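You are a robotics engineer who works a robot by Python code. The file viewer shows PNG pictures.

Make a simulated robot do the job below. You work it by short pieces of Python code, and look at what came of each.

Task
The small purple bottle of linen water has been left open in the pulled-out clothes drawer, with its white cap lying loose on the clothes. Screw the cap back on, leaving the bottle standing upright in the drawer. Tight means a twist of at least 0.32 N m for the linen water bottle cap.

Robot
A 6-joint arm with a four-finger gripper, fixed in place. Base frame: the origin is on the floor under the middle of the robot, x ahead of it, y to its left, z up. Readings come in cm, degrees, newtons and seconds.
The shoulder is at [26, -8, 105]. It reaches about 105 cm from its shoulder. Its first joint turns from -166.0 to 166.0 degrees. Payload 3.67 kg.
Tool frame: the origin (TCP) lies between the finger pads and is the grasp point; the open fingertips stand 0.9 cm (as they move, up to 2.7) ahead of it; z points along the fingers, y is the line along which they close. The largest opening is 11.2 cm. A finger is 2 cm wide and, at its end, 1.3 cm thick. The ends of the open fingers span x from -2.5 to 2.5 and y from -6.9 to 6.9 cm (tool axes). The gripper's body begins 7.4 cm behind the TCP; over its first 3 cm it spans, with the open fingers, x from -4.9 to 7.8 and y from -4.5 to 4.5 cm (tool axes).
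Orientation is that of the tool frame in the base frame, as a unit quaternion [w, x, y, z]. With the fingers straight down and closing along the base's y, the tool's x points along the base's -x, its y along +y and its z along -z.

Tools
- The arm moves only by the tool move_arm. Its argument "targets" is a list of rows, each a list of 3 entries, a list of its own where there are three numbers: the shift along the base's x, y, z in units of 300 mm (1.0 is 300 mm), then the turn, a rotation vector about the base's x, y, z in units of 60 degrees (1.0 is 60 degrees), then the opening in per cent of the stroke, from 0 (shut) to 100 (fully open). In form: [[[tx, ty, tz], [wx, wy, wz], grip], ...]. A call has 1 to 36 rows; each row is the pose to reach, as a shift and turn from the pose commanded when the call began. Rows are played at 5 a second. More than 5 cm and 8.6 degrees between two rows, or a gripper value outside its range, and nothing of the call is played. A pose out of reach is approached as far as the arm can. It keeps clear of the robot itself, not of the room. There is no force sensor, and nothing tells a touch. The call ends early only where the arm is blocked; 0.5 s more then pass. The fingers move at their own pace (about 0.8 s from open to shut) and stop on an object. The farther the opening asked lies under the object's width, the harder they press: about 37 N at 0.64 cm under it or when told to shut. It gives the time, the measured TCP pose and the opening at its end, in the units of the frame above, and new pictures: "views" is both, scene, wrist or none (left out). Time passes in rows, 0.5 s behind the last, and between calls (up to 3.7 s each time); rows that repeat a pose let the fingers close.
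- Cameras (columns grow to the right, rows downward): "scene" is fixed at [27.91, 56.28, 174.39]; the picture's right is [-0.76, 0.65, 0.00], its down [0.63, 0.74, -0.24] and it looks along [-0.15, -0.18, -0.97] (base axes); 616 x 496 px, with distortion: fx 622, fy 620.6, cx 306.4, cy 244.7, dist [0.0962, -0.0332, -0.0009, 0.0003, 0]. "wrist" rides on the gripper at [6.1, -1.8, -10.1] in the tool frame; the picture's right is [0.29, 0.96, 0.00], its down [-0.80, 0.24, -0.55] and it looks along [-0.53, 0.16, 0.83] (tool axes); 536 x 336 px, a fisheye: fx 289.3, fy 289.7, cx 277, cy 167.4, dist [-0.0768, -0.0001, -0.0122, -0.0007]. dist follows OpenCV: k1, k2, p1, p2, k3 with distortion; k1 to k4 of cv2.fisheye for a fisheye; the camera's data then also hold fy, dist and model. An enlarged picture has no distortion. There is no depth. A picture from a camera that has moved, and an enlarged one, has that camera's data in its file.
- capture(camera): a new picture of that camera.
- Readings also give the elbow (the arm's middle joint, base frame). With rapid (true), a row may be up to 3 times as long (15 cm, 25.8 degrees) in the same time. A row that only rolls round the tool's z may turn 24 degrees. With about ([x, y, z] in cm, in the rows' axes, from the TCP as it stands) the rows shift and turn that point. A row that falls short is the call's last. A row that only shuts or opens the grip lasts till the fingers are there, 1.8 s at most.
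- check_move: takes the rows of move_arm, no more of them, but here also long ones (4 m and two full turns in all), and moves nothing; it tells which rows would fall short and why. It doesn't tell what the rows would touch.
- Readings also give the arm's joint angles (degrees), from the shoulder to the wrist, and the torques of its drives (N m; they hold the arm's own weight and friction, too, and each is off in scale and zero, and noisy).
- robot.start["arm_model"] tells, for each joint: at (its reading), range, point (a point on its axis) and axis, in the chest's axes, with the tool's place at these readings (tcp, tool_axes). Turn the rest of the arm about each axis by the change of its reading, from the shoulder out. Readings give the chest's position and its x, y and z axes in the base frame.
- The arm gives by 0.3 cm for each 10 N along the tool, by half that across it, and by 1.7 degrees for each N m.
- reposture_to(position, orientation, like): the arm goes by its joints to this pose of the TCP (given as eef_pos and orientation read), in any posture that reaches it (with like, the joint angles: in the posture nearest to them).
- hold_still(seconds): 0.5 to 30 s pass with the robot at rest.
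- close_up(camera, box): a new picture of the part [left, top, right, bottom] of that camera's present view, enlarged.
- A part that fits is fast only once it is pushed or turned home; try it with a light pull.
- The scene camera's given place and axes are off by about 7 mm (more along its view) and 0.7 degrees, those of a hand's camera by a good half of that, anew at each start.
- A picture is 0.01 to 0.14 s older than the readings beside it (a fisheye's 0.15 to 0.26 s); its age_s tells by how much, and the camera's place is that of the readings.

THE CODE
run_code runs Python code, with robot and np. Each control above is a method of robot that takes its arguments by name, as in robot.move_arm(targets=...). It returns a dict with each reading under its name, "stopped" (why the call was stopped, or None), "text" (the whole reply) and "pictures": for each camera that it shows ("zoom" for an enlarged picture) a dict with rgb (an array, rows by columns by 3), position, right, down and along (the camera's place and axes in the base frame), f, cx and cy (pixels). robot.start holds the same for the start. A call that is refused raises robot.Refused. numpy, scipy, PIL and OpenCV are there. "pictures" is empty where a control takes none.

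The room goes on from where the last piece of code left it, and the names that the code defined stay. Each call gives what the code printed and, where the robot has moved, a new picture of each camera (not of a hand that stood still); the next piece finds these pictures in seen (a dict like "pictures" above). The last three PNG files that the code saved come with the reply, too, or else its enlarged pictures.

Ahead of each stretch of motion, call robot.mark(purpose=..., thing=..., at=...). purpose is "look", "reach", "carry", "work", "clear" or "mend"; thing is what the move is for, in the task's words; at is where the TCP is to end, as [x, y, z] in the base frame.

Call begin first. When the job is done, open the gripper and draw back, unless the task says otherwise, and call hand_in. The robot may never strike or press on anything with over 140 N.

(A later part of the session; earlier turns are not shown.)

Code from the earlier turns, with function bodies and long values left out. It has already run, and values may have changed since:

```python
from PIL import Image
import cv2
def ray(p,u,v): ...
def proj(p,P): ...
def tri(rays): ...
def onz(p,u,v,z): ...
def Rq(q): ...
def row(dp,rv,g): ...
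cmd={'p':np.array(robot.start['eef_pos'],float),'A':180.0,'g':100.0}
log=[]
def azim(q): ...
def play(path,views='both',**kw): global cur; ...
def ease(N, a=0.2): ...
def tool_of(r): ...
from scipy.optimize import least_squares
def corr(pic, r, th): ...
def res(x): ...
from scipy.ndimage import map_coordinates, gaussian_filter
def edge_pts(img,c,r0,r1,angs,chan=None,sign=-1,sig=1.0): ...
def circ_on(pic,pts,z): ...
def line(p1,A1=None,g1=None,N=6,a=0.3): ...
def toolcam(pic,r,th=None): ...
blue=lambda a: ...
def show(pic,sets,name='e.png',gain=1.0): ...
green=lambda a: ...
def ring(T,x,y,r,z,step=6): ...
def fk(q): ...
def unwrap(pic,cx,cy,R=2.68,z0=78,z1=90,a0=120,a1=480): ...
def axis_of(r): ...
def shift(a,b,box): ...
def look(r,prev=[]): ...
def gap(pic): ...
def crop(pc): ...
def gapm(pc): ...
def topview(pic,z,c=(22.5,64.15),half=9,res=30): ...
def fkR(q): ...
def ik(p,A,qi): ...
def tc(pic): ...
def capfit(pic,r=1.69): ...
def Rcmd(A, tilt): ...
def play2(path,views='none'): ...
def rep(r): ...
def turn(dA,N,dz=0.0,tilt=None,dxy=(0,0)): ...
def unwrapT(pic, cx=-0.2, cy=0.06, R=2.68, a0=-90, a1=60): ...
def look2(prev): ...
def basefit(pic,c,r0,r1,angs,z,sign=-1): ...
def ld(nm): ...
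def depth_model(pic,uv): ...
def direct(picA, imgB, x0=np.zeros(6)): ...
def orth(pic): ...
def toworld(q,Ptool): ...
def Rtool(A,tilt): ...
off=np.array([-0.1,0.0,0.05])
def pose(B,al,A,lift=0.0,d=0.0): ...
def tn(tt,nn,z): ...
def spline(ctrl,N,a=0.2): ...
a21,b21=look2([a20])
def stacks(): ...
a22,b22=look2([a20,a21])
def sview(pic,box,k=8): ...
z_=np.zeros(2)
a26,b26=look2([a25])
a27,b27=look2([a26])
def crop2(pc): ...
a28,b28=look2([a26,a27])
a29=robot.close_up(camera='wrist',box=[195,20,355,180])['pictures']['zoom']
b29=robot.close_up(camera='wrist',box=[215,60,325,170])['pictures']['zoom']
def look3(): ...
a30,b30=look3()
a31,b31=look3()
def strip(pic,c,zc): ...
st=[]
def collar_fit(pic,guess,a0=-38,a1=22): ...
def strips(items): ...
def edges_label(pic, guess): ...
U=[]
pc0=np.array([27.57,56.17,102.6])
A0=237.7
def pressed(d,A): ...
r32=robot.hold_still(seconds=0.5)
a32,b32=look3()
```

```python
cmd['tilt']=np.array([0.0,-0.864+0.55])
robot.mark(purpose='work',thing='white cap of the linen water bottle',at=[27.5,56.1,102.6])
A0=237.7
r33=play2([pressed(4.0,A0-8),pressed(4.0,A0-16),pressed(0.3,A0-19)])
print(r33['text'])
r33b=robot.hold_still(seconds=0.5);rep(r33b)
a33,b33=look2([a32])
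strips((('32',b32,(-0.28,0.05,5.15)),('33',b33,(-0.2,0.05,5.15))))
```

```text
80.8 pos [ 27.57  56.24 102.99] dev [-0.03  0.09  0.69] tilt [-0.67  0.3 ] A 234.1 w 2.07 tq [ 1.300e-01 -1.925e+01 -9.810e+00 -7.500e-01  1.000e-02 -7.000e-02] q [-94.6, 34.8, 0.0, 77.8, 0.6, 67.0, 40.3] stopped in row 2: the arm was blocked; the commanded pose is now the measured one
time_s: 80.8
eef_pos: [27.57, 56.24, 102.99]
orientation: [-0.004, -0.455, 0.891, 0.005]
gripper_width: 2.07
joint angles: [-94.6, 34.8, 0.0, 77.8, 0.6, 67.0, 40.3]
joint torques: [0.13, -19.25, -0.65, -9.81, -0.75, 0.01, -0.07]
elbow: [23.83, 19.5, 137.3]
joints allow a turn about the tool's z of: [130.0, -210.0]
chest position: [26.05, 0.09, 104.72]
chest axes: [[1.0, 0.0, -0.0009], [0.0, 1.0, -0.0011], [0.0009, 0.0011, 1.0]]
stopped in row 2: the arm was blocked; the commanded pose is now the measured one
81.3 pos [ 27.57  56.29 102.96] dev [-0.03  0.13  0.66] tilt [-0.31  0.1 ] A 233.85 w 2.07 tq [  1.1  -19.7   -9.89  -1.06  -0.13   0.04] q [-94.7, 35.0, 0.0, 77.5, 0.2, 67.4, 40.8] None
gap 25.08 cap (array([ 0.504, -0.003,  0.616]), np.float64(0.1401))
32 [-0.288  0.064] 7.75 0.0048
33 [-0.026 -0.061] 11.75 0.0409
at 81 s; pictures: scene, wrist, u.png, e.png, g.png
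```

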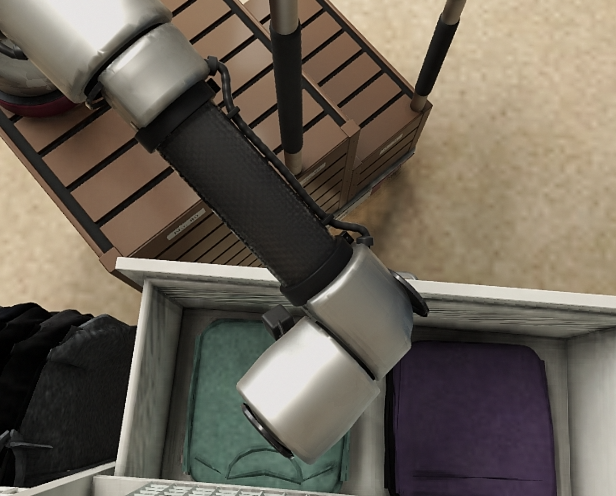

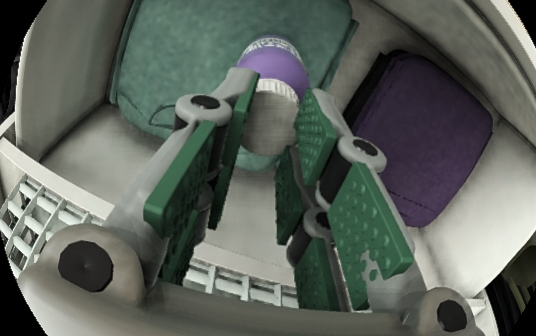

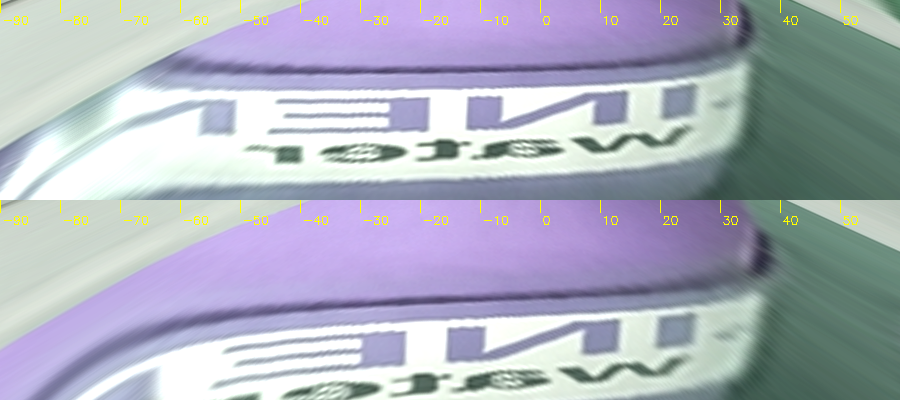

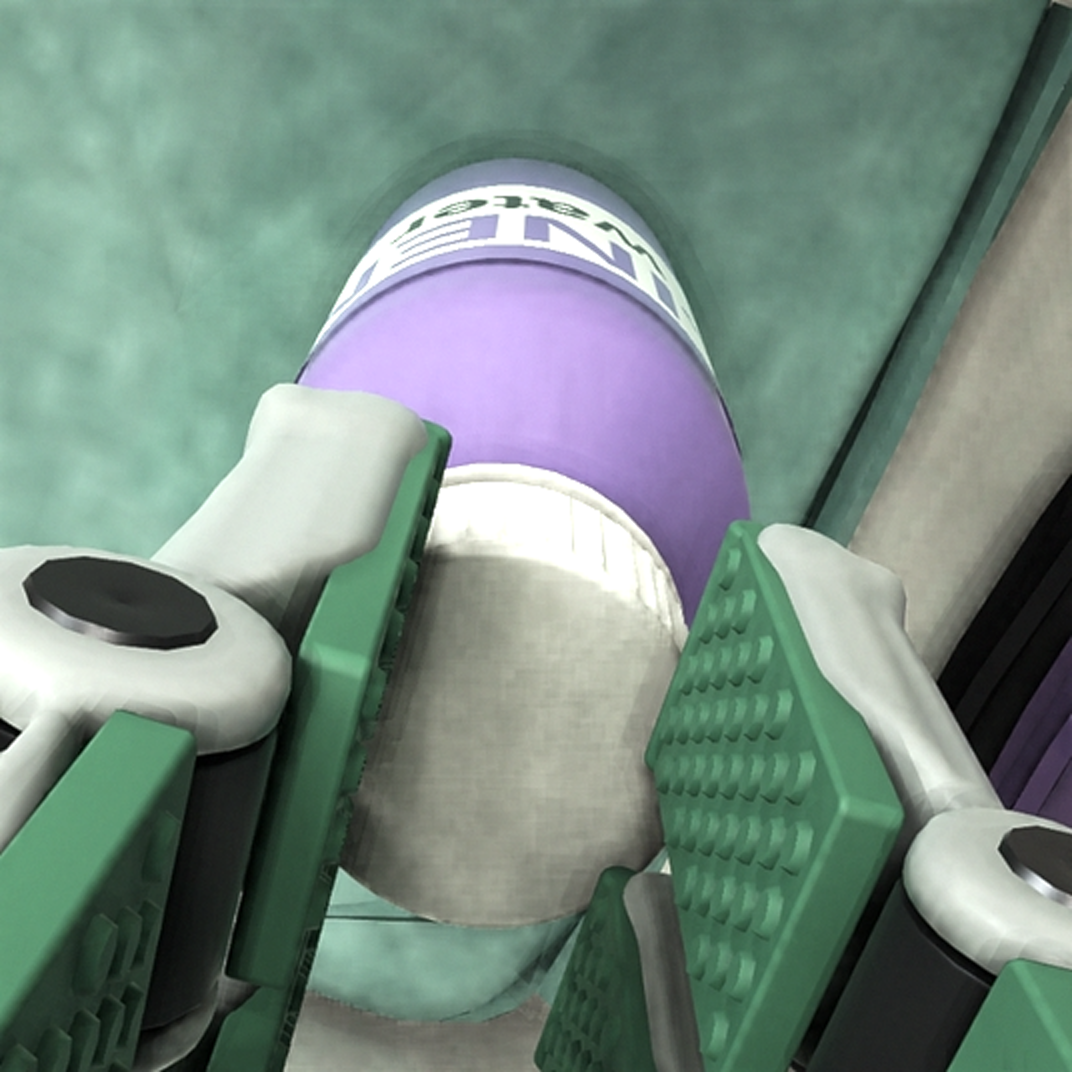

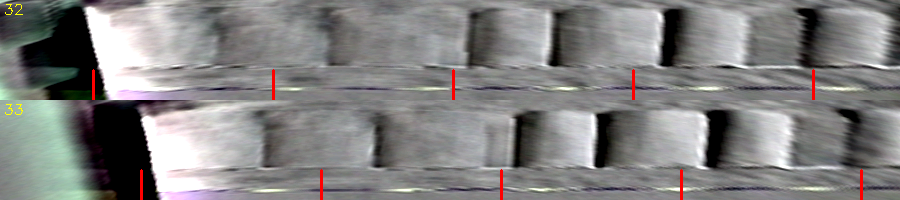

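```python
p,M=tool_of(r33b)
cmd.update(p=p-np.array(off),A=azim(r33b['orientation']),g=19,tilt=np.degrees(M[:2,2]))
print(cmd)
for z in (5.15,5.4,5.6,5.8,6.0,6.2):
    for g in ((-0.1,0.0),(0.0,0.1),(-0.2,0.1)):
        c,ph,sd=collar_fit(b33,np.array([g[0],g[1],z]),-30,45);print(z,g,c.round(3),ph,round(sd,4))
print(edges_label(a32,[-0.28,0.05,8.8]))
for z in (8.8,9.1,9.4,9.7):
    print(z,edges_label(a33,[-0.1,0.05,z]))
```

```text
{'p': array([ 27.67,  56.29, 102.91]), 'A': np.float64(233.84752088529365), 'g': 19, 'tilt': array([-0.30797996,  0.10052283])}
5.15 (-0.1, 0.0) [-0.019 -0.074] 4.75 0.0046
5.15 (0.0, 0.1) [-0.019 -0.074] 3.0 0.0047
5.15 (-0.2, 0.1) [-0.03  -0.054] 10.0 0.0552
5.4 (-0.1, 0.0) [-0.086 -0.049] 5.0 0.0053
5.4 (0.0, 0.1) [-0.087 -0.024] 13.25 0.01
5.4 (-0.2, 0.1) [-0.087 -0.048] 4.5 0.0053
5.6 (-0.1, 0.0) [-0.139 -0.032] 6.25 0.0059
5.6 (0.0, 0.1) [-0.12   0.095] 14.75 0.0848
5.6 (-0.2, 0.1) [-0.14  -0.025] 3.5 0.0062
5.8 (-0.1, 0.0) [-0.193 -0.014] 6.25 0.0065
5.8 (0.0, 0.1) [-0.029  0.287] 9.75 0.1141
5.8 (-0.2, 0.1) [-0.193 -0.01 ] 6.0 0.0075
6.0 (-0.1, 0.0) [-0.237 -0.001] 7.25 0.005
6.0 (0.0, 0.1) [0.055 0.052] 5.75 0.0897
6.0 (-0.2, 0.1) [-0.248  0.011] 6.75 0.008
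6.2 (-0.1, 0.0) [-0.015 -0.244] 9.25 0.0883
6.2 (0.0, 0.1) [0.044 0.046] 6.75 0.0937
6.2 (-0.2, 0.1) [-0.303  0.029] 9.25 0.0086
(array([-0.27306956,  0.034881  ]), np.float64(0.005391032833800047))
8.8 (array([-0.04196502, -0.09232995]), np.float64(0.007383105211330898))
9.1 (array([-0.08930727, -0.08435449]), np.float64(0.004364647492693496))
9.4 (array([-0.13708208, -0.07725713]), np.float64(0.0018932322583002925))
9.7 (array([-0.18482178, -0.07038433]), np.float64(0.0010209583333664618))
at 81 s; pictures: none, as the robot has not moved
```

```python
strips((('32',b32,(-0.28,0.05,5.15)),('33',b33,(-0.24,0.0,6.0))))
def unwrapT2(pic,cx,cy,z0,R=2.68,a0=-70,a1=40):
    T=tc(pic);az=np.radians(np.arange(a0,a1,1/10));zz=np.arange(z0-0.6,z0+4.5,0.04)
    AA,ZZ=np.meshgrid(az,zz)
    uv=proj(T,np.c_[cx+R*np.cos(AA.ravel()),cy+R*np.sin(AA.ravel()),ZZ.ravel()]).astype(np.float32)
    im=cv2.remap(pic['rgb'],uv[:,0].reshape(AA.shape),uv[:,1].reshape(AA.shape),cv2.INTER_CUBIC)
    im=np.clip(im*1.1,0,255).astype(np.uint8)
    for a in range(a0,a1,10):
        cv2.line(im,((a-a0)*10,0),((a-a0)*10,12),(255,255,0),1);cv2.putText(im,str(a),((a-a0)*10+2,12),0,0.4,(255,255,0),1)
    return im
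c32,_=edges_label(a32,[-0.28,0.05,8.8]);c33,_=edges_label(a33,[-0.18,-0.07,9.65])
U0=unwrapT2(a32,*c32,8.8);U1=unwrapT2(a33,*c33,9.65)
Image.fromarray(np.vstack([U0,U1])).save('u.png')
g0=U0[25:70,250:900,1].astype(np.float32);g1=U1[...,1].astype(np.float32)
m=cv2.matchTemplate(g1,g0,cv2.TM_CCOEFF_NORMED);iy,ix=np.unravel_index(m.argmax(),m.shape);print('label shift deg',(ix-250)/10,'dz',(iy-25)*0.04,m.max())
S0=strip(b32,collar_fit(b32,np.array([-0.28,0.05,5.15]),-30,45)[0],5.15)[...,1].astype(np.float32)
S1=strip(b33,collar_fit(b33,np.array([-0.24,0.0,6.0]),-30,45)[0],6.0)[...,1].astype(np.float32)
m=cv2.matchTemplate(S1[20:55],S0[20:55,200:780],cv2.TM_CCOEFF_NORMED);print('rib shift deg',(m[0].argmax()-200)/12,m.max())
print(c32,c33)
```

```text
32 [-0.288  0.064] 7.75 0.0048
33 [-0.246  0.006] 6.0 0.0083
label shift deg -1.4 dz 0.04 0.94194937
rib shift deg 4.25 0.7644282
[-0.27306956  0.034881  ] [-0.1768689 -0.0711016]
at 81 s; pictures: g.png, u.png
```

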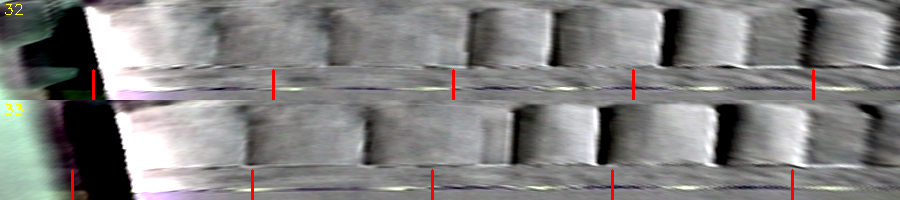

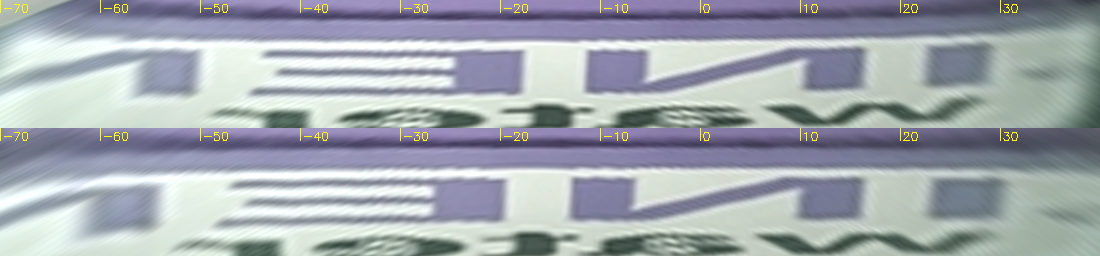

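```python
for dz in (0.0,0.1,0.2,0.3):
    c33,_=edges_label(a33,[-0.05,-0.08,8.8+dz]);U1=unwrapT2(a33,*c33,8.8+dz);g1=U1[...,1].astype(np.float32)
    out=[]
    for x0,x1 in ((120,330),(420,660),(780,1000)):
        g0=U0[32:70,x0:x1,1].astype(np.float32)
        m=cv2.matchTemplate(g1[:,max(0,x0-100):x1+100],g0,cv2.TM_CCOEFF_NORMED);iy,ix=np.unravel_index(m.argmax(),m.shape);out.append((ix+max(0,x0-100)-x0)/10)
    cc=collar_fit(b33,np.array([-0.03-0.25*dz,-0.07,5.15+dz]),-30,45)
    S1=strip(b33,cc[0],5.15+dz)[...,1].astype(np.float32);o2=[]
    for x0,x1 in ((280,500),(430,700),(620,790)):
        m=cv2.matchTemplate(S1[20:55,x0:x1+90],S0[20:55,x0:x1],cv2.TM_CCOEFF_NORMED);o2.append(round(m[0].argmax()/12,2))
    print(dz,'label',out,c33.round(3),'ribs',o2,cc[0].round(3),cc[1],round(cc[2],4))
c33,_=edges_label(a33,[-0.05,-0.08,8.9])
Image.fromarray(np.vstack([U0,unwrapT2(a33,*c33,8.9)])).save('u.png')
strips((('32',b32,(-0.28,0.05,5.15)),('33',b33,(-0.06,-0.07,5.25))))
```

```text
0.0 label [np.float64(-1.4), np.float64(-1.7), np.float64(-2.0)] [-0.04  -0.087] ribs [np.float64(4.25), np.float64(4.17), np.float64(4.17)] [-0.019 -0.075] 5.5 0.0047
0.1 label [np.float64(-1.7), np.float64(-1.7), np.float64(-1.7)] [-0.056 -0.085] ribs [np.float64(4.17), np.float64(4.17), np.float64(4.17)] [-0.046 -0.065] 5.25 0.0048
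0.2 label [np.float64(-2.0), np.float64(-1.7), np.float64(-1.5)] [-0.072 -0.083] ribs [np.float64(4.17), np.float64(4.17), np.float64(4.25)] [-0.072 -0.057] 6.75 0.005
0.3 label [np.float64(-2.3), np.float64(-1.7), np.float64(-1.3)] [-0.088 -0.081] ribs [np.float64(4.08), np.float64(4.17), np.float64(4.33)] [-0.099 -0.047] 6.0 0.0053
32 [-0.288  0.064] 7.75 0.0048
33 [-0.046 -0.065] 5.5 0.0048
at 81 s; pictures: u.png, g.png
```

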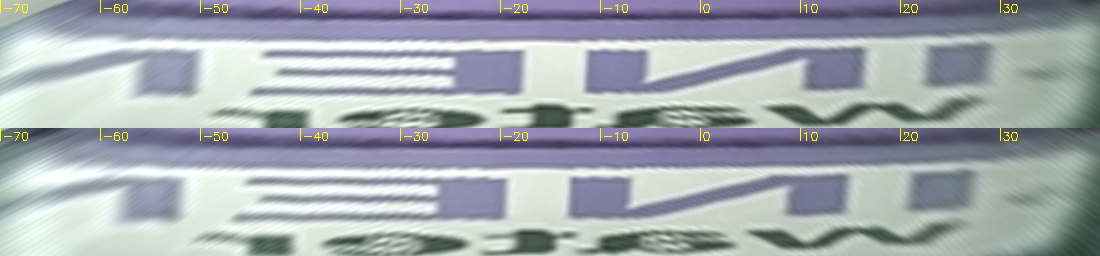

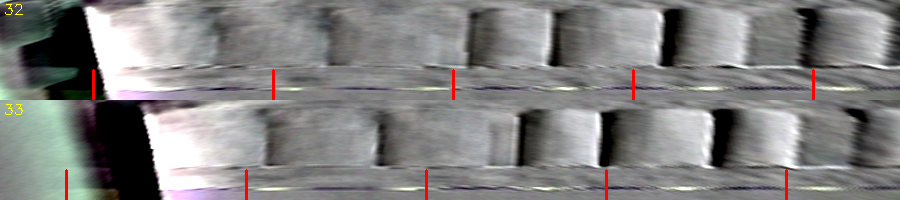

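```python
robot.mark(purpose='reach',thing='linen water bottle, by its cap',at=[27.55,56.13,101.4])
A=float(cmd['A']);p0=cmd['p'].copy();tl0=cmd['tilt'].copy()
p1=np.array([27.55,56.13,101.4])-np.array(off)
path=[(p0,A,43,tl0)]
for s in (0.35,0.8,1.0): path.append((p0+s*(p1-p0),A,43,tl0*(1-s)))
r34=play2(path)
a34=robot.close_up(camera='wrist',box=[195,20,355,180])['pictures']['zoom']
show(a34,[(ring(tc(a34),-0.15,0.05,1.69,1.4),(255,0,0))],'e.png',1.0)
print(capfit(a34))
```

```text
83.1 pos [ 27.58  56.2  101.55] dev [-0.07  0.07  0.2 ] tilt [-0.15  0.05] A 234.0 w 5.17 tq [ -0.27 -17.46  -7.16   0.17  -0.16  -0.09] q [-94.8, 35.4, 0.0, 79.0, 0.1, 65.5, 40.8] None
(array([0.363, 0.168, 0.666]), np.float64(0.1268))
at 83 s; pictures: scene, wrist, e.png
```

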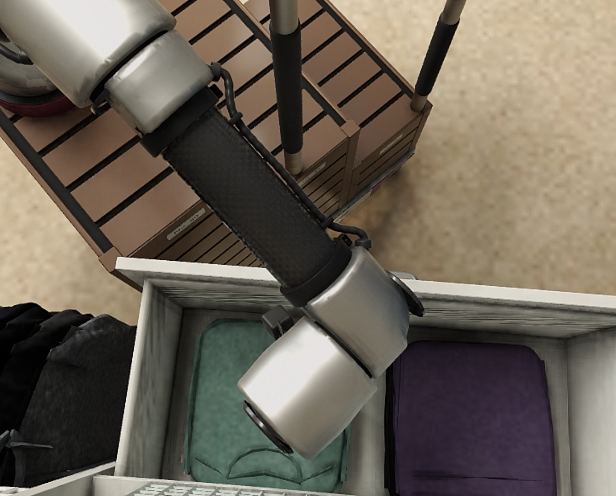

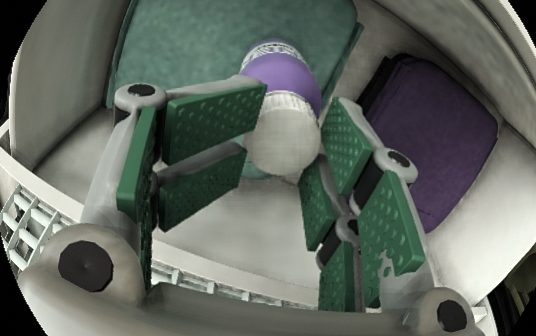

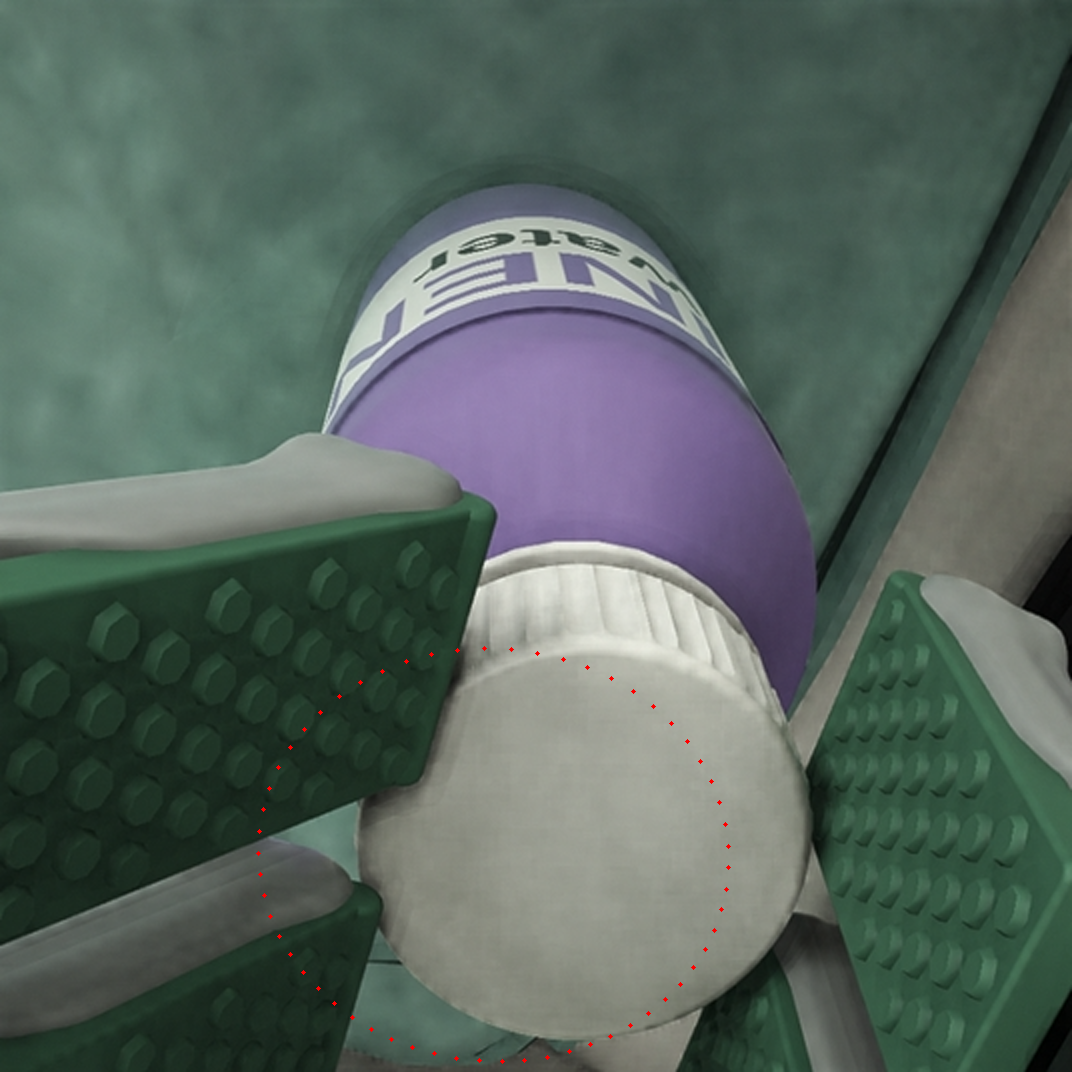

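```python
robot.mark(purpose='mend',thing='linen water bottle: free the fingertips from the cap',at=[27.55,56.13,103.5])
p0=cmd['p'].copy()
r35=play2([(p0+[0,0,dz],A,43,(0,0)) for dz in (0.4,1.0,1.6,2.1)])
a35=robot.close_up(camera='wrist',box=[195,20,355,180])['pictures']['zoom']
show(a35,[(ring(tc(a35),-0.18,0.035,1.69,3.4),(255,0,0))],'e.png',1.0)
```

```text
84.8 pos [ 27.46  55.98 103.06] dev [-0.19 -0.15 -0.39] tilt [-0.31 -0.15] A 233.49 w 5.12 tq [ 3.500e-01 -2.584e+01 -1.302e+01 -1.550e+00  3.000e-02 -1.000e-02] q [-94.8, 34.6, 0.0, 78.0, 0.2, 67.5, 41.2] None
at 85 s; pictures: scene, wrist, e.png
```

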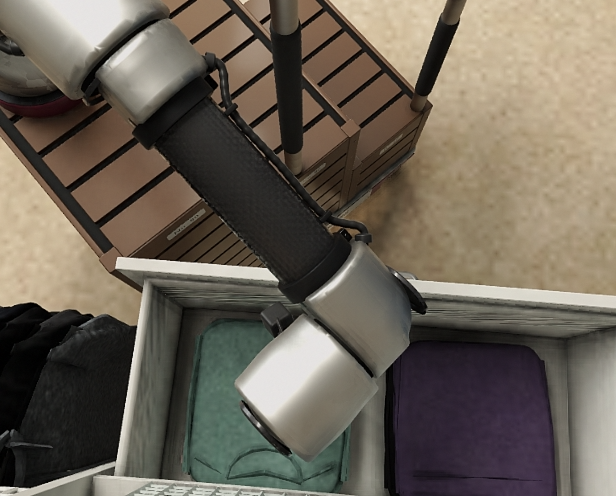

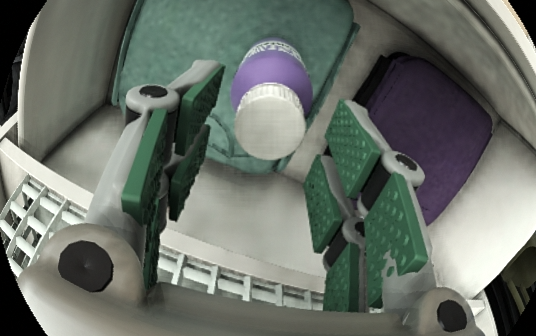

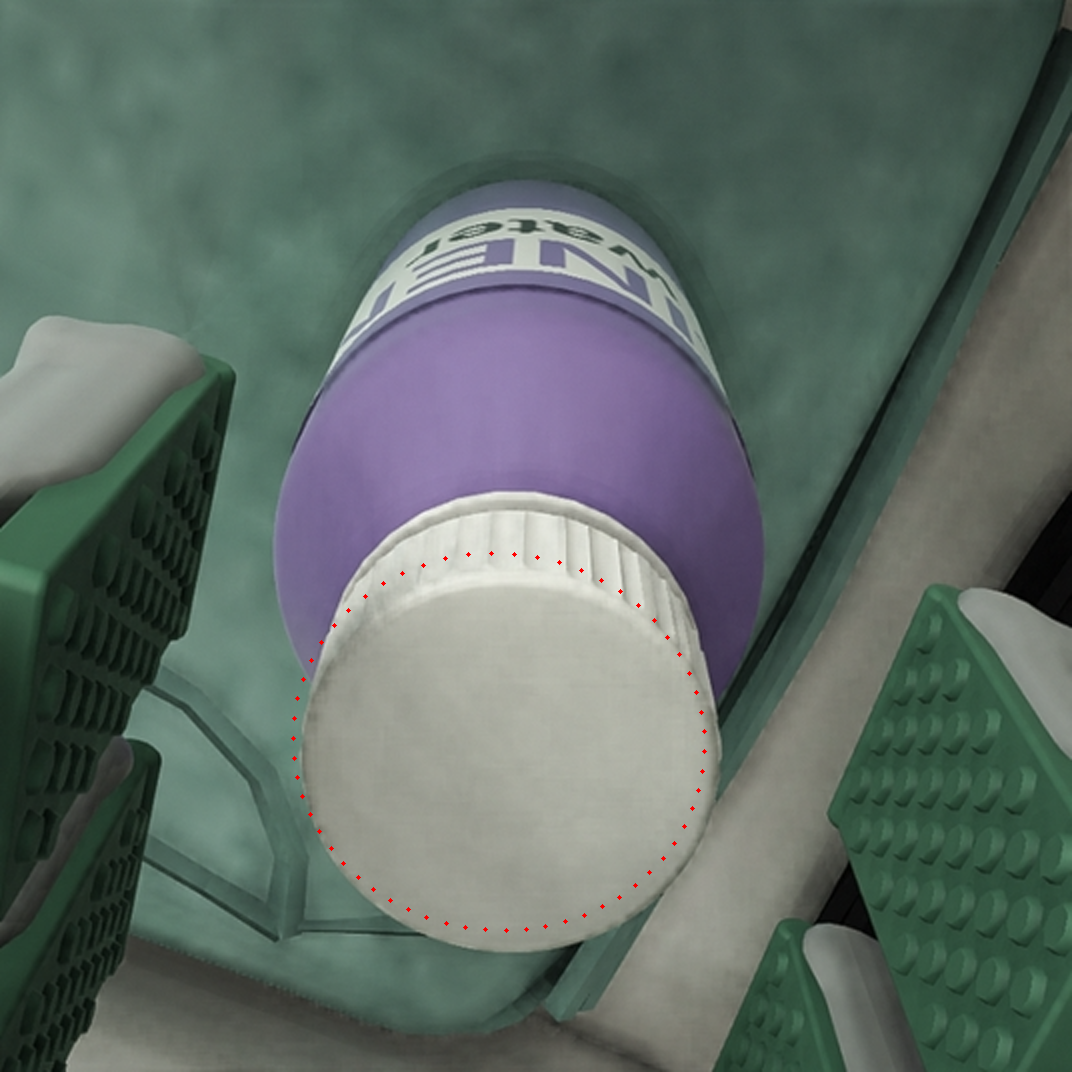

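```python
def capfit2(pic,g,r=1.69):
    T=tc(pic);c=proj(T,g)[0];rad=np.linalg.norm(proj(T,np.array(g)+[0,1.7,0])[0]-c)
    e=edge_pts(pic['rgb'],c,rad*0.85,rad*1.15,np.arange(0,181,4),chan=green,sign=-1)
    f=least_squares(lambda x:np.linalg.norm(np.array([onz(T,u,v,x[2])[:2] for u,v in e])-x[:2],axis=1)-r,g,loss='cauchy',f_scale=0.01)
    return f.x.round(3),np.median(np.abs(f.fun)).round(4)
a35=robot.close_up(camera='wrist',box=[195,20,355,180])['pictures']['zoom']
b35=robot.close_up(camera='wrist',box=[225,70,325,170])['pictures']['zoom']
c,res=capfit2(a35,[-0.2,0.15,3.1]);print(c,res)
show(a35,[(ring(tc(a35),c[0],c[1],1.69,c[2]),(255,0,0))],'e.png',1.0)
p,M=tool_of(r35);print(p+M@(c-np.array([-0.18,0.035,0])))
for z in (9.0,9.2,9.4): print(z,edges_label(a35,[-0.2,0.1,z]))
print([ (r['time_s'],r['eef_pos'],r['gripper_width']) for r in log[-22:]])
```

```text
[-0.409  0.175  3.457] 0.0071
[27.46520087 56.23801836 99.60221321]
9.0 (array([-0.26374467,  0.13881474]), np.float64(0.004504148202243652))
9.2 (array([-0.29864923,  0.14455856]), np.float64(0.003164953261349135))
9.4 (array([-0.33275596,  0.1508113 ]), np.float64(0.00200888413945588))
[(37.2, [22.29, 64.54, 93.7], 3.17), (42.3, [20.67, 62.29, 93.69], 3.17), (44.0, [20.7, 62.26, 93.68], 3.17), (45.5, [20.77, 62.23, 93.7], 3.17), (50.6, [27.37, 55.97, 101.21], 3.17), (53.3, [27.24, 56.13, 101.11], 3.17), (55.3, [27.29, 56.02, 101.07], 3.17), (57.5, [27.36, 55.84, 98.9], 3.11), (59.5, [27.28, 56.02, 101.21], 3.11), (62.5, [27.35, 56.0, 101.18], 4.58), (65.0, [27.38, 56.05, 100.95], 3.17), (66.4, [27.5, 55.97, 100.98], 3.17), (68.2, [27.29, 56.12, 100.75], 3.17), (68.9, [27.3, 56.11, 100.74], 3.17), (69.5, [27.26, 56.13, 100.71], 3.17), (73.1, [27.36, 56.02, 103.06], 2.14), (75.2, [27.32, 56.09, 102.78], 2.19),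 (76.9, [27.57, 56.48, 102.94], 2.08), (79.5, [27.5, 55.96, 102.74], 2.17), (80.8, [27.57, 56.24, 102.99], 2.07), (83.1, [27.58, 56.2, 101.55], 5.17), (84.8, [27.46, 55.98, 103.06], 5.12)]
at 85 s; pictures: e.png
```

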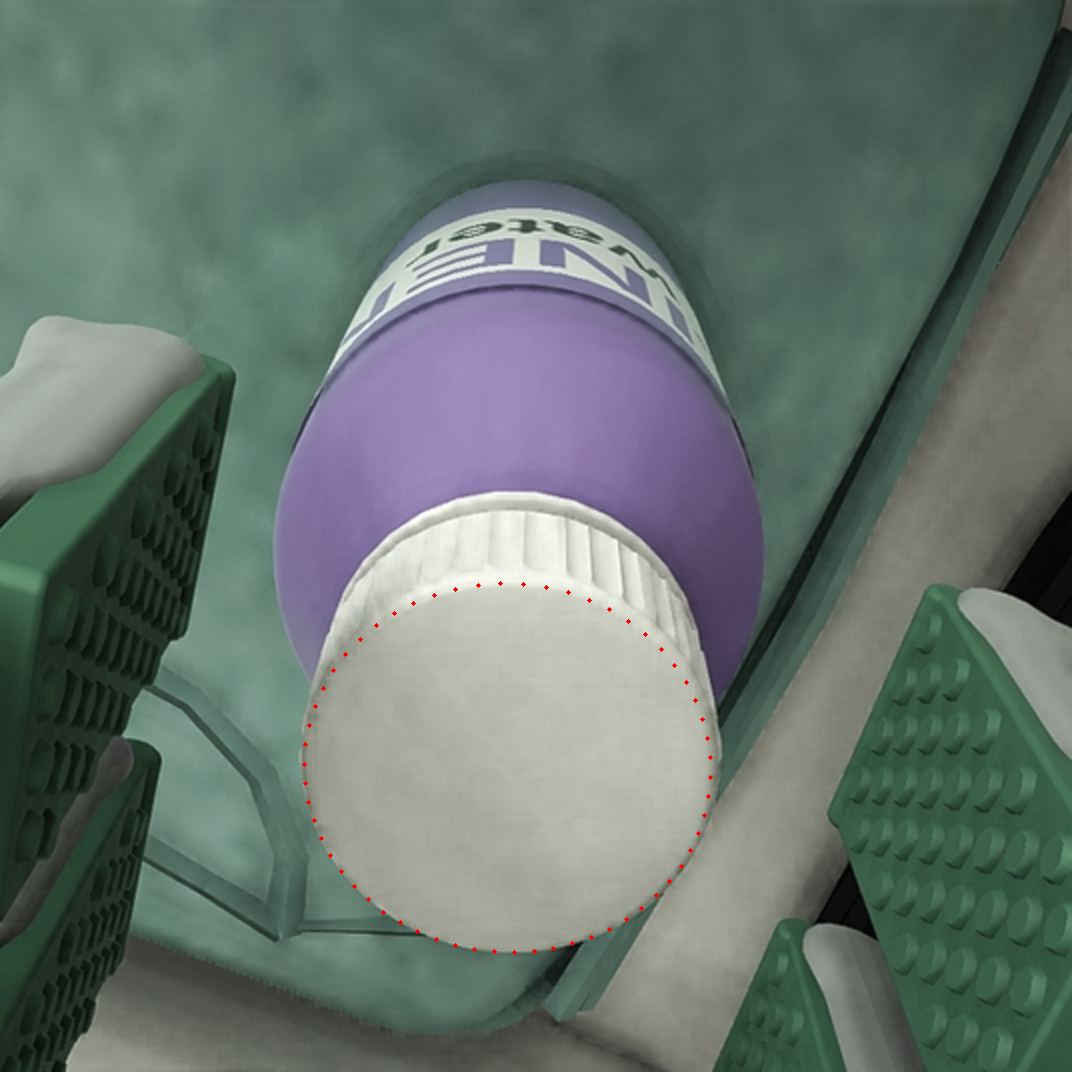

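```python
robot.mark(purpose='reach',thing='linen water bottle, by its cap',at=[27.45,56.14,101.3])
p0=cmd['p'].copy();p1=np.array([27.5,56.1,101.3])
path=[(p0+s*(p1-p0),A,43,(0,0)) for s in (0.35,0.8,1.0)]+[(p1,A,43,(0,0)),(p1,A,20,(0,0))]
r36=play2(path,views='wrist')
print(r36['gripper_width'])
if 3.0<r36['gripper_width']<3.5:
    robot.mark(purpose='carry',thing='linen water bottle, back to its place between the stacks',at=[22.3,64.2,93.6])
    p2=np.array([22.42,64.25,103.0])
    sp=spline([p1,p1+[0,0,3.2],p2+[0,0,1.6],p2],14,0.3)
    def sm(u): u=np.clip(u,0,1);return u*u*(3-2*u)
    path=[(p,A+59*sm((i+1-2.5)/11.5),20,(0,0)) for i,(p,s) in enumerate(sp)]
    r37=play2(path)
    a37=robot.close_up(camera='wrist',box=[175,0,375,200])['pictures']['zoom']
    show(a37,[(ring(tc(a37),-0.15,0.05,1.69,1.4),(255,0,0))],'e.png',1.0)
```

```text
86.4 pos [ 27.51  56.07 100.96] dev [ 0.01 -0.03 -0.34] tilt [-0.15  0.05] A 234.0 w 3.19 tq [  1.17 -24.47 -13.57  -1.63   0.11  -0.26] q [-94.9, 35.4, 0.0, 79.7, 0.0, 64.7, 41.0] None
3.19
89.7 pos [ 22.29  64.21 102.78] dev [-0.13 -0.04 -0.22] tilt [0.41 0.  ] A 292.68 w 3.19 tq [  0.27 -29.47 -14.56  -2.1   -0.05   0.03] q [-98.5, 48.0, 0.0, 54.0, -0.3, 77.9, -14.1] None
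at 90 s; pictures: scene, wrist, e.png
```

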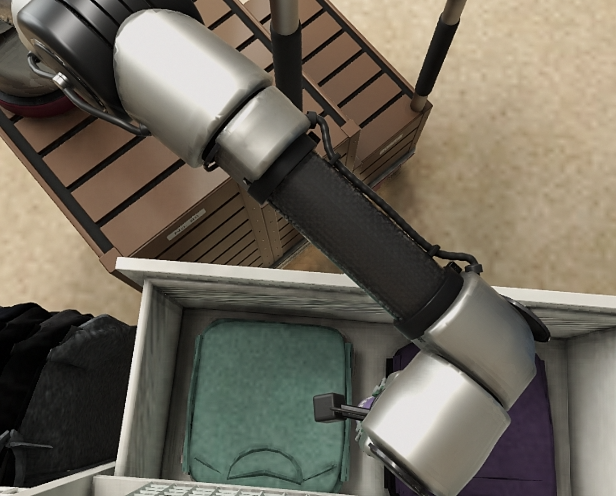

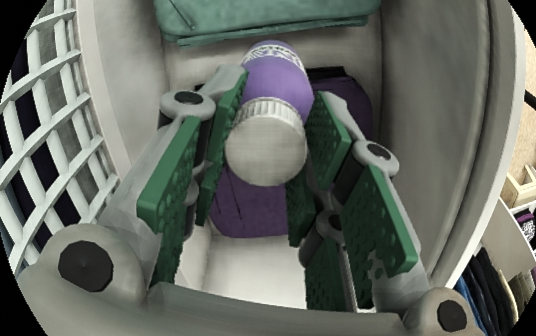

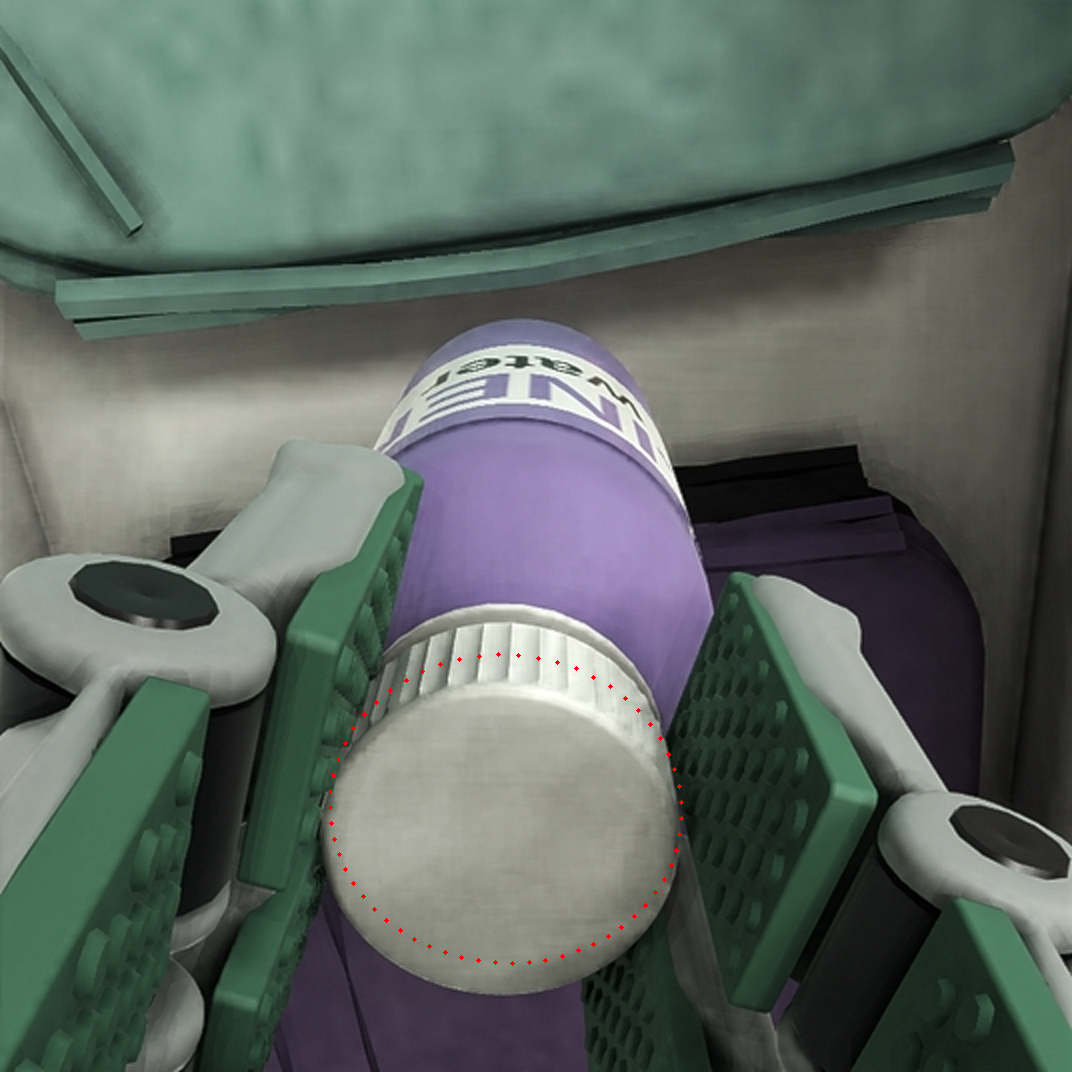

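```python
a37=robot.close_up(camera='wrist',box=[195,20,355,190])['pictures']['zoom'] if False else robot.close_up(camera='wrist',box=[190,25,355,190])['pictures']['zoom']
w37=robot.close_up(camera='wrist',box=[150,0,390,150])['pictures']['zoom']
c,res=capfit2(a37,[-0.25,0.05,1.1]);print(c,res)
for z in (7.0,7.2,7.4): print(z,edges_label(a37,[-0.25,0.05,z]))
p,M=tool_of(r37)
def ringw(pic,cxy,r,z,n=72):
    a=np.linspace(0,2*np.pi,n,endpoint=False);return proj(pic,np.c_[cxy[0]+r*np.cos(a),cxy[1]+r*np.sin(a),np.full(n,z)])
L=[]
for tt,col in ((26.4,(255,0,0)),(33.0,(0,255,255))):
    L.append((proj(w37,np.array([tn(tt,nn,84.9) for nn in np.arange(50,70,0.5)])),col))
L.append((ringw(w37,p[:2],2.7,86.5),(255,255,0)))
show(w37,L,'e.png',1.0)
print(p@np.array([-0.705,0.709,0]),p@np.array([0.709,0.705,0]))
```

```text
[-0.357  0.051  1.123] 0.0032
7.0 (array([-0.33470177,  0.02353787]), np.float64(0.0036921912288878644))
7.2 (array([-0.37350729,  0.03383186]), np.float64(0.0023882971623230276))
7.4 (array([-0.41289646,  0.04030936]), np.float64(0.0013723676656338668))
29.810439999999993 61.071659999999994
at 90 s; pictures: e.png
```

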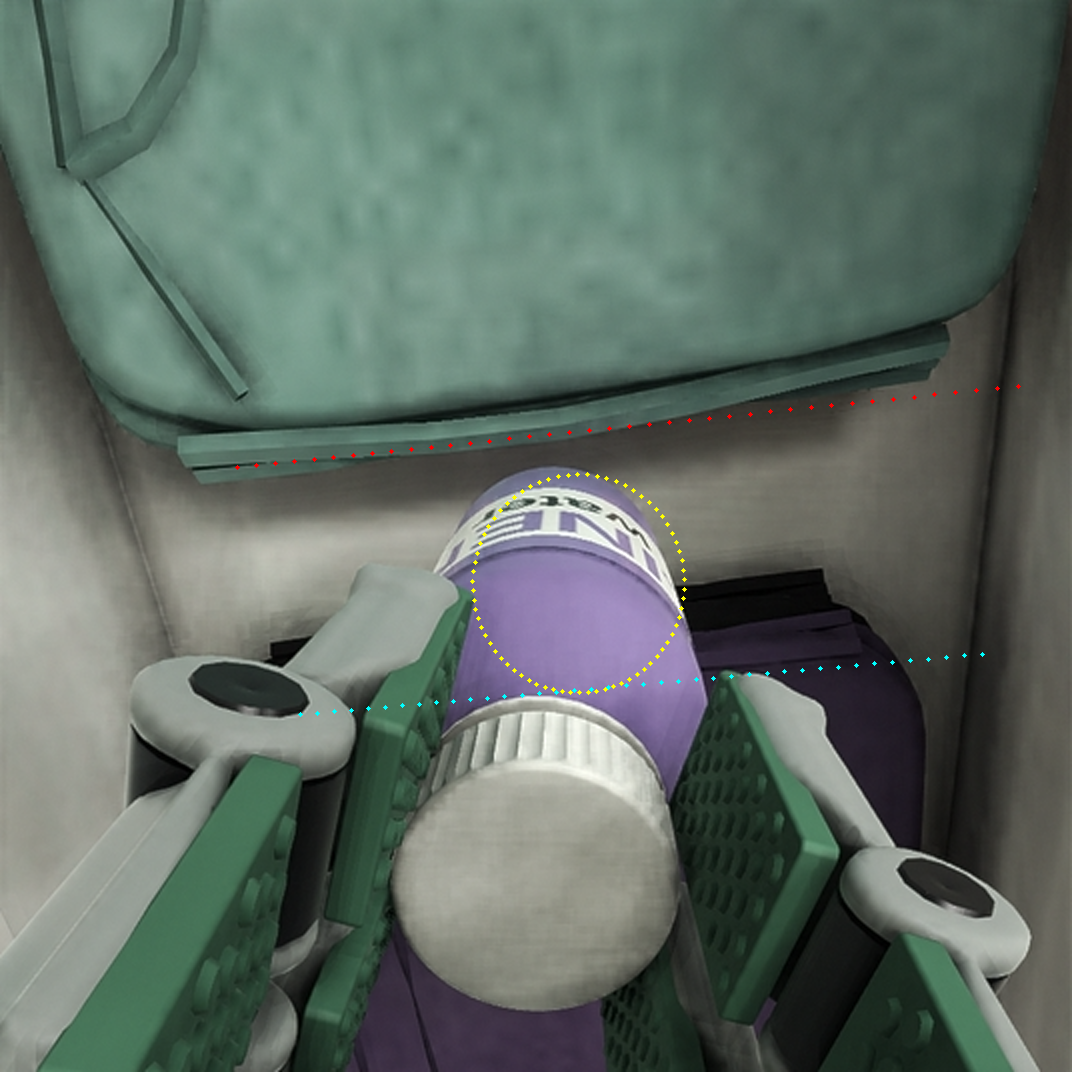

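```python
T=tc(w37)
L=[(ring(T,-0.357,0.051,1.69,1.12),(255,0,0)),(ring(T,-0.35,0.03,2.68,7.1),(255,0,0)),(ring(T,-0.4,0.0,2.68,15.7),(255,255,0))]
L.append((proj(T,np.array([[0,0,z] for z in np.arange(0,30,1.0)])),(0,255,255)))
show(w37,L,'e.png',1.0)
# edges of the stacks at n about 61, for assumed heights
for nm,uv,zs in (('green top strip',(480,445),(84.9,83.5,82)),('green low strip',(330,470),(82,80,78)),('purple dark L',(275,643),(78,80,82)),('purple dark R',(690,588),(78,80,82)),('purple upper R',(700,632),(82,83.5,85))):
    for z in zs:
        P=onz(w37,uv[0],uv[1],z);print(nm,z,round(P@np.array([-0.705,0.709,0]),2),round(P@np.array([0.709,0.705,0]),2))
P=p+M@np.array([-0.4,0.0,16.2]);print('foot',P,P@np.array([-0.705,0.709,0]),P@np.array([0.709,0.705,0]))
stacks()
```

```text
green top strip 84.9 40.73 49.68
green top strip 83.5 41.6 49.14
green top strip 82 42.54 48.56
green low strip 82 43.71 59.3
green low strip 80 45.04 59.23
green low strip 78 46.36 59.16
purple dark L 78 68.24 66.12
purple dark L 80 65.65 65.79
purple dark L 82 63.07 65.46
purple dark R 78 63.4 24.58
purple dark R 80 61.09 26.64
purple dark R 82 58.79 28.71
purple upper R 82 64.9 25.75
purple upper R 83.5 62.87 27.44
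purple upper R 85 60.84 29.13
foot [22.25261674 64.57912465 86.57931022] 30.098504576696453 61.305388143337396
green hidden green2 hidden purple hidden drawer hidden
at 90 s; pictures: e.png
```

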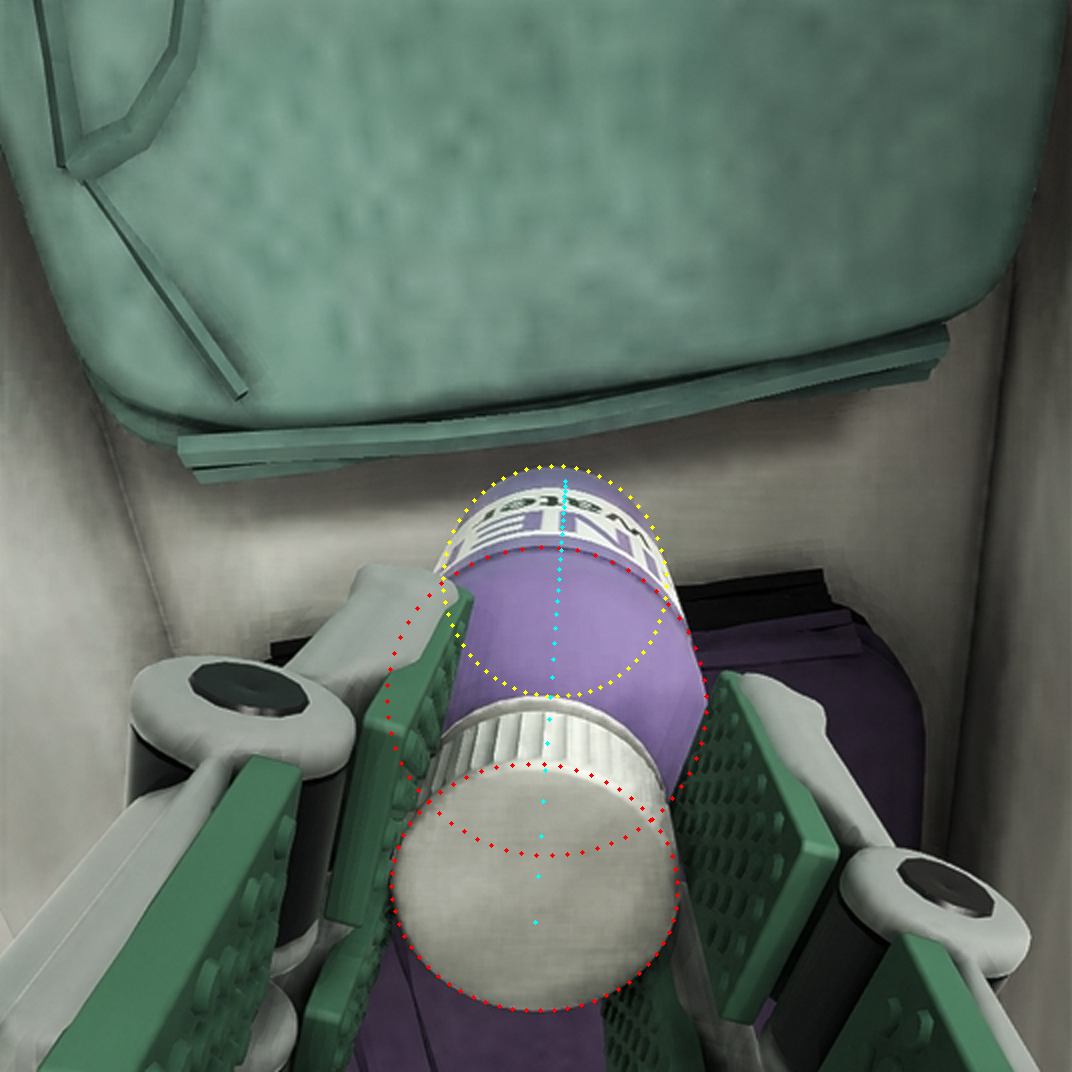

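```python
print(w37['rgb'].shape)
W=dict(T);
for k in ('right','down','along'): W[k]=M@np.array(T[k])
W['position']=p+M@np.array(T['position'])
sc=w37['rgb'].shape[1]/1072
tv=np.array([-0.705,0.709,0]);nv=np.array([0.709,0.705,0])
for nm,uv,zs in (('green top strip',(520,438),(84.9,83.5,82)),('green low strip',(330,470),(82,80,78)),('green low strip R',(800,398),(82,80,78)),('purple dark L',(275,643),(78,80,82)),('purple dark R',(690,588),(78,80,82)),('purple upper R',(700,632),(82,83.5,85))):
    for z in zs:
        P=onz(W,uv[0]*sc,uv[1]*sc,z);print(nm,z,round(P@tv,2),round(P@nv,2))
```

```text
(536, 536, 3)
green top strip 84.9 27.05 61.87
green top strip 83.5 27.19 61.97
green top strip 82 27.35 62.07
green low strip 82 27.66 67.34
green low strip 80 27.89 67.83
green low strip 78 28.12 68.32
green low strip R 82 27.07 54.62
green low strip R 80 27.26 54.25
green low strip R 78 27.45 53.89
purple dark L 78 33.22 71.39
purple dark L 80 32.69 70.72
purple dark L 82 32.16 70.05
purple dark R 78 32.66 57.3
purple dark R 80 32.16 57.47
purple dark R 82 31.67 57.63
purple upper R 82 32.96 57.37
purple upper R 83.5 32.52 57.5
purple upper R 85 32.08 57.64
at 90 s; pictures: none, as the robot has not moved
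```

```python
p0=cmd['p'].copy();A=float(cmd['A'])
p1=np.array([p0[0],p0[1],93.35])-0.1*tv
path=[]
for s in ease(14,0.35):
    xy=min(1,s*6)
    path.append((np.r_[p0[:2]+xy*(p1-p0)[:2],p0[2]+s*(p1[2]-p0[2])],A,20,(-0.2*xy,0)))
r38=play2(path)
a38=robot.close_up(camera='wrist',box=[190,25,355,190])['pictures']['zoom']
w38=robot.close_up(camera='wrist',box=[150,0,390,200])['pictures']['zoom']
print(capfit2(a38,[-0.35,0.05,1.1]),edges_label(a38,[-0.35,0.03,7.1]))
T=tc(w38)
show(w38,[(ring(T,-0.357,0.051,1.69,1.12),(255,0,0)),(ring(T,-0.4,0.0,2.68,15.7),(255,255,0))],'e.png',1.1)
```

```text
92.7 pos [22.45 64.16 93.21] dev [-0.04 -0.02 -0.14] tilt [0.03 0.25] A 292.75 w 3.19 tq [ -0.36 -28.02 -12.07  -1.27   0.12  -0.1 ] q [-98.3, 51.1, 0.0, 62.5, 0.0, 66.0, -14.4] None
(array([-0.368,  0.054,  1.135]), np.float64(0.0089)) (array([-0.35350409,  0.03395506]), np.float64(0.004008920008752304))
at 93 s; pictures: scene, wrist, e.png
```

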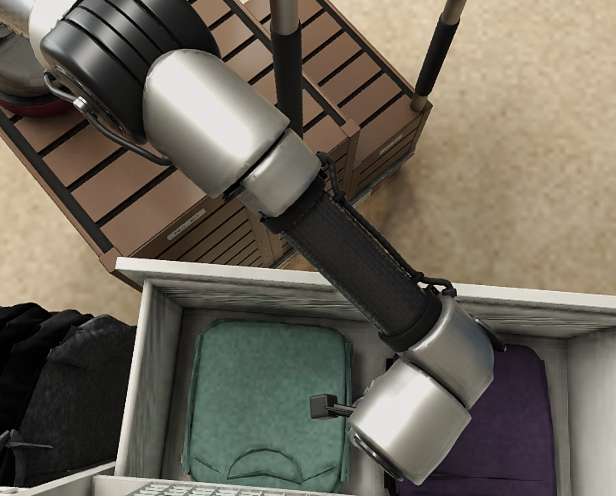

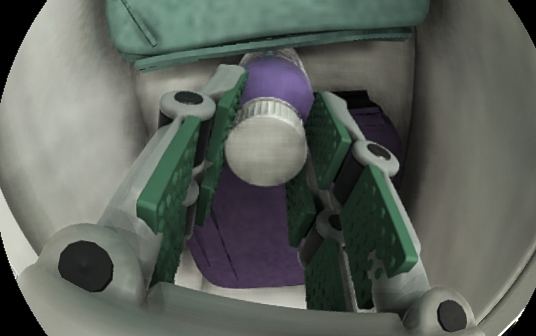

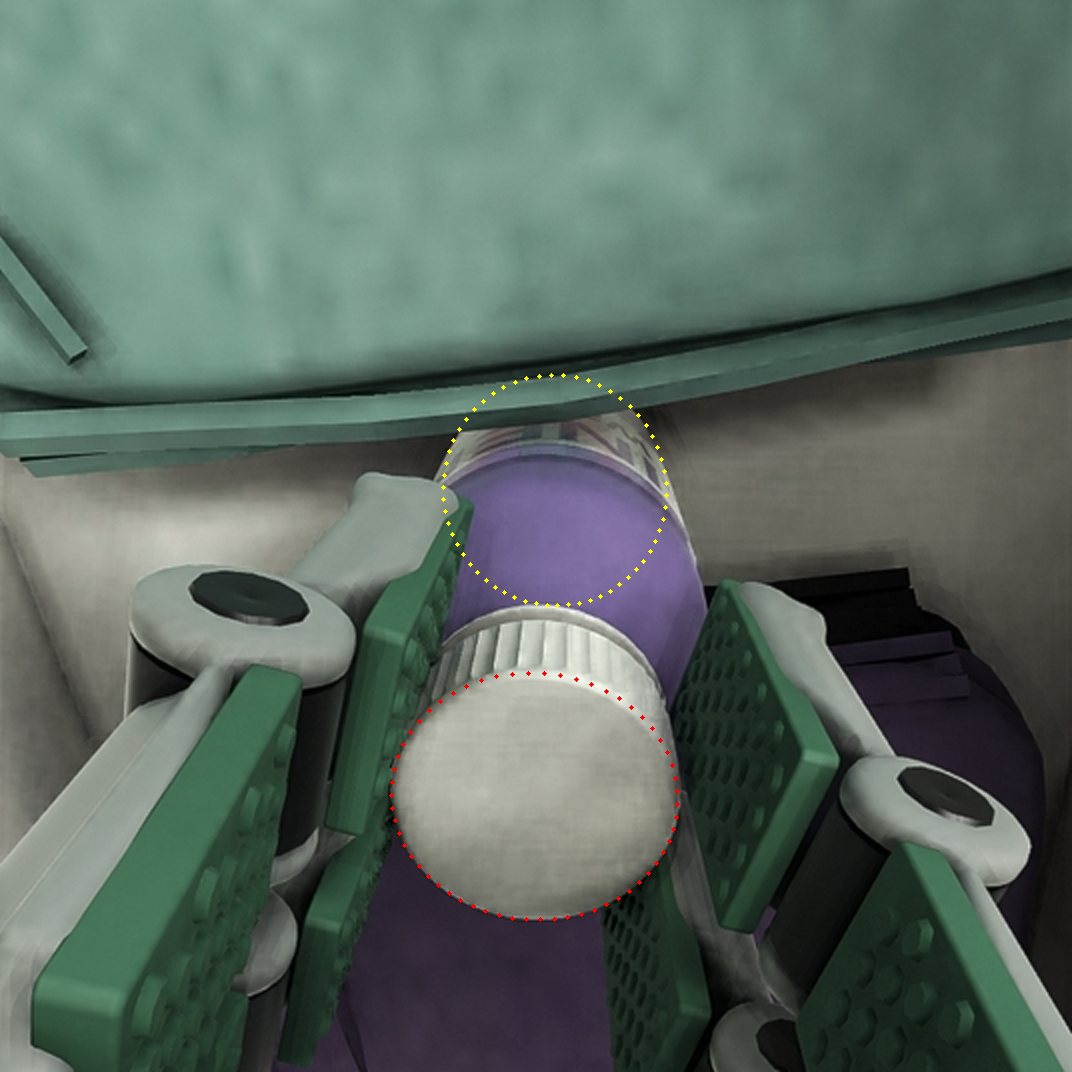

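```python
pe=np.array([29.0,50.0,114.0])
robot.mark(purpose='clear',thing='linen water bottle',at=[29.0,50.0,114.0])
p0=cmd['p'].copy();tl=cmd['tilt'].copy()
path=[(p0,A,52,tl)]
for p_,s in spline([p0,p0+[0,0,6],p0+[0,0,16],pe],13,0.35):
    path.append((p_,A,52+28*np.clip((s-0.4)/0.5,0,1),tl))
r39=play2(path)
z1=robot.close_up(camera='scene',box=[300,340,440,480])['pictures']['zoom']
z2=robot.close_up(camera='wrist',box=[180,60,400,280])['pictures']['zoom']
show(z1,[],'g.png',1.1);show(z2,[],'e.png',1.1)
```

```text
96.6 pos [ 29.01  50.17 113.77] dev [ 0.01  0.17 -0.23] tilt [-0.06 -0.1 ] A 292.59 w 8.87 tq [  0.34 -20.5  -14.42  -1.96   0.1   -0.03] q [-94.0, 22.9, 0.0, 80.6, 0.0, 76.5, -18.7] None
at 97 s; pictures: scene, wrist, g.png, e.png
```

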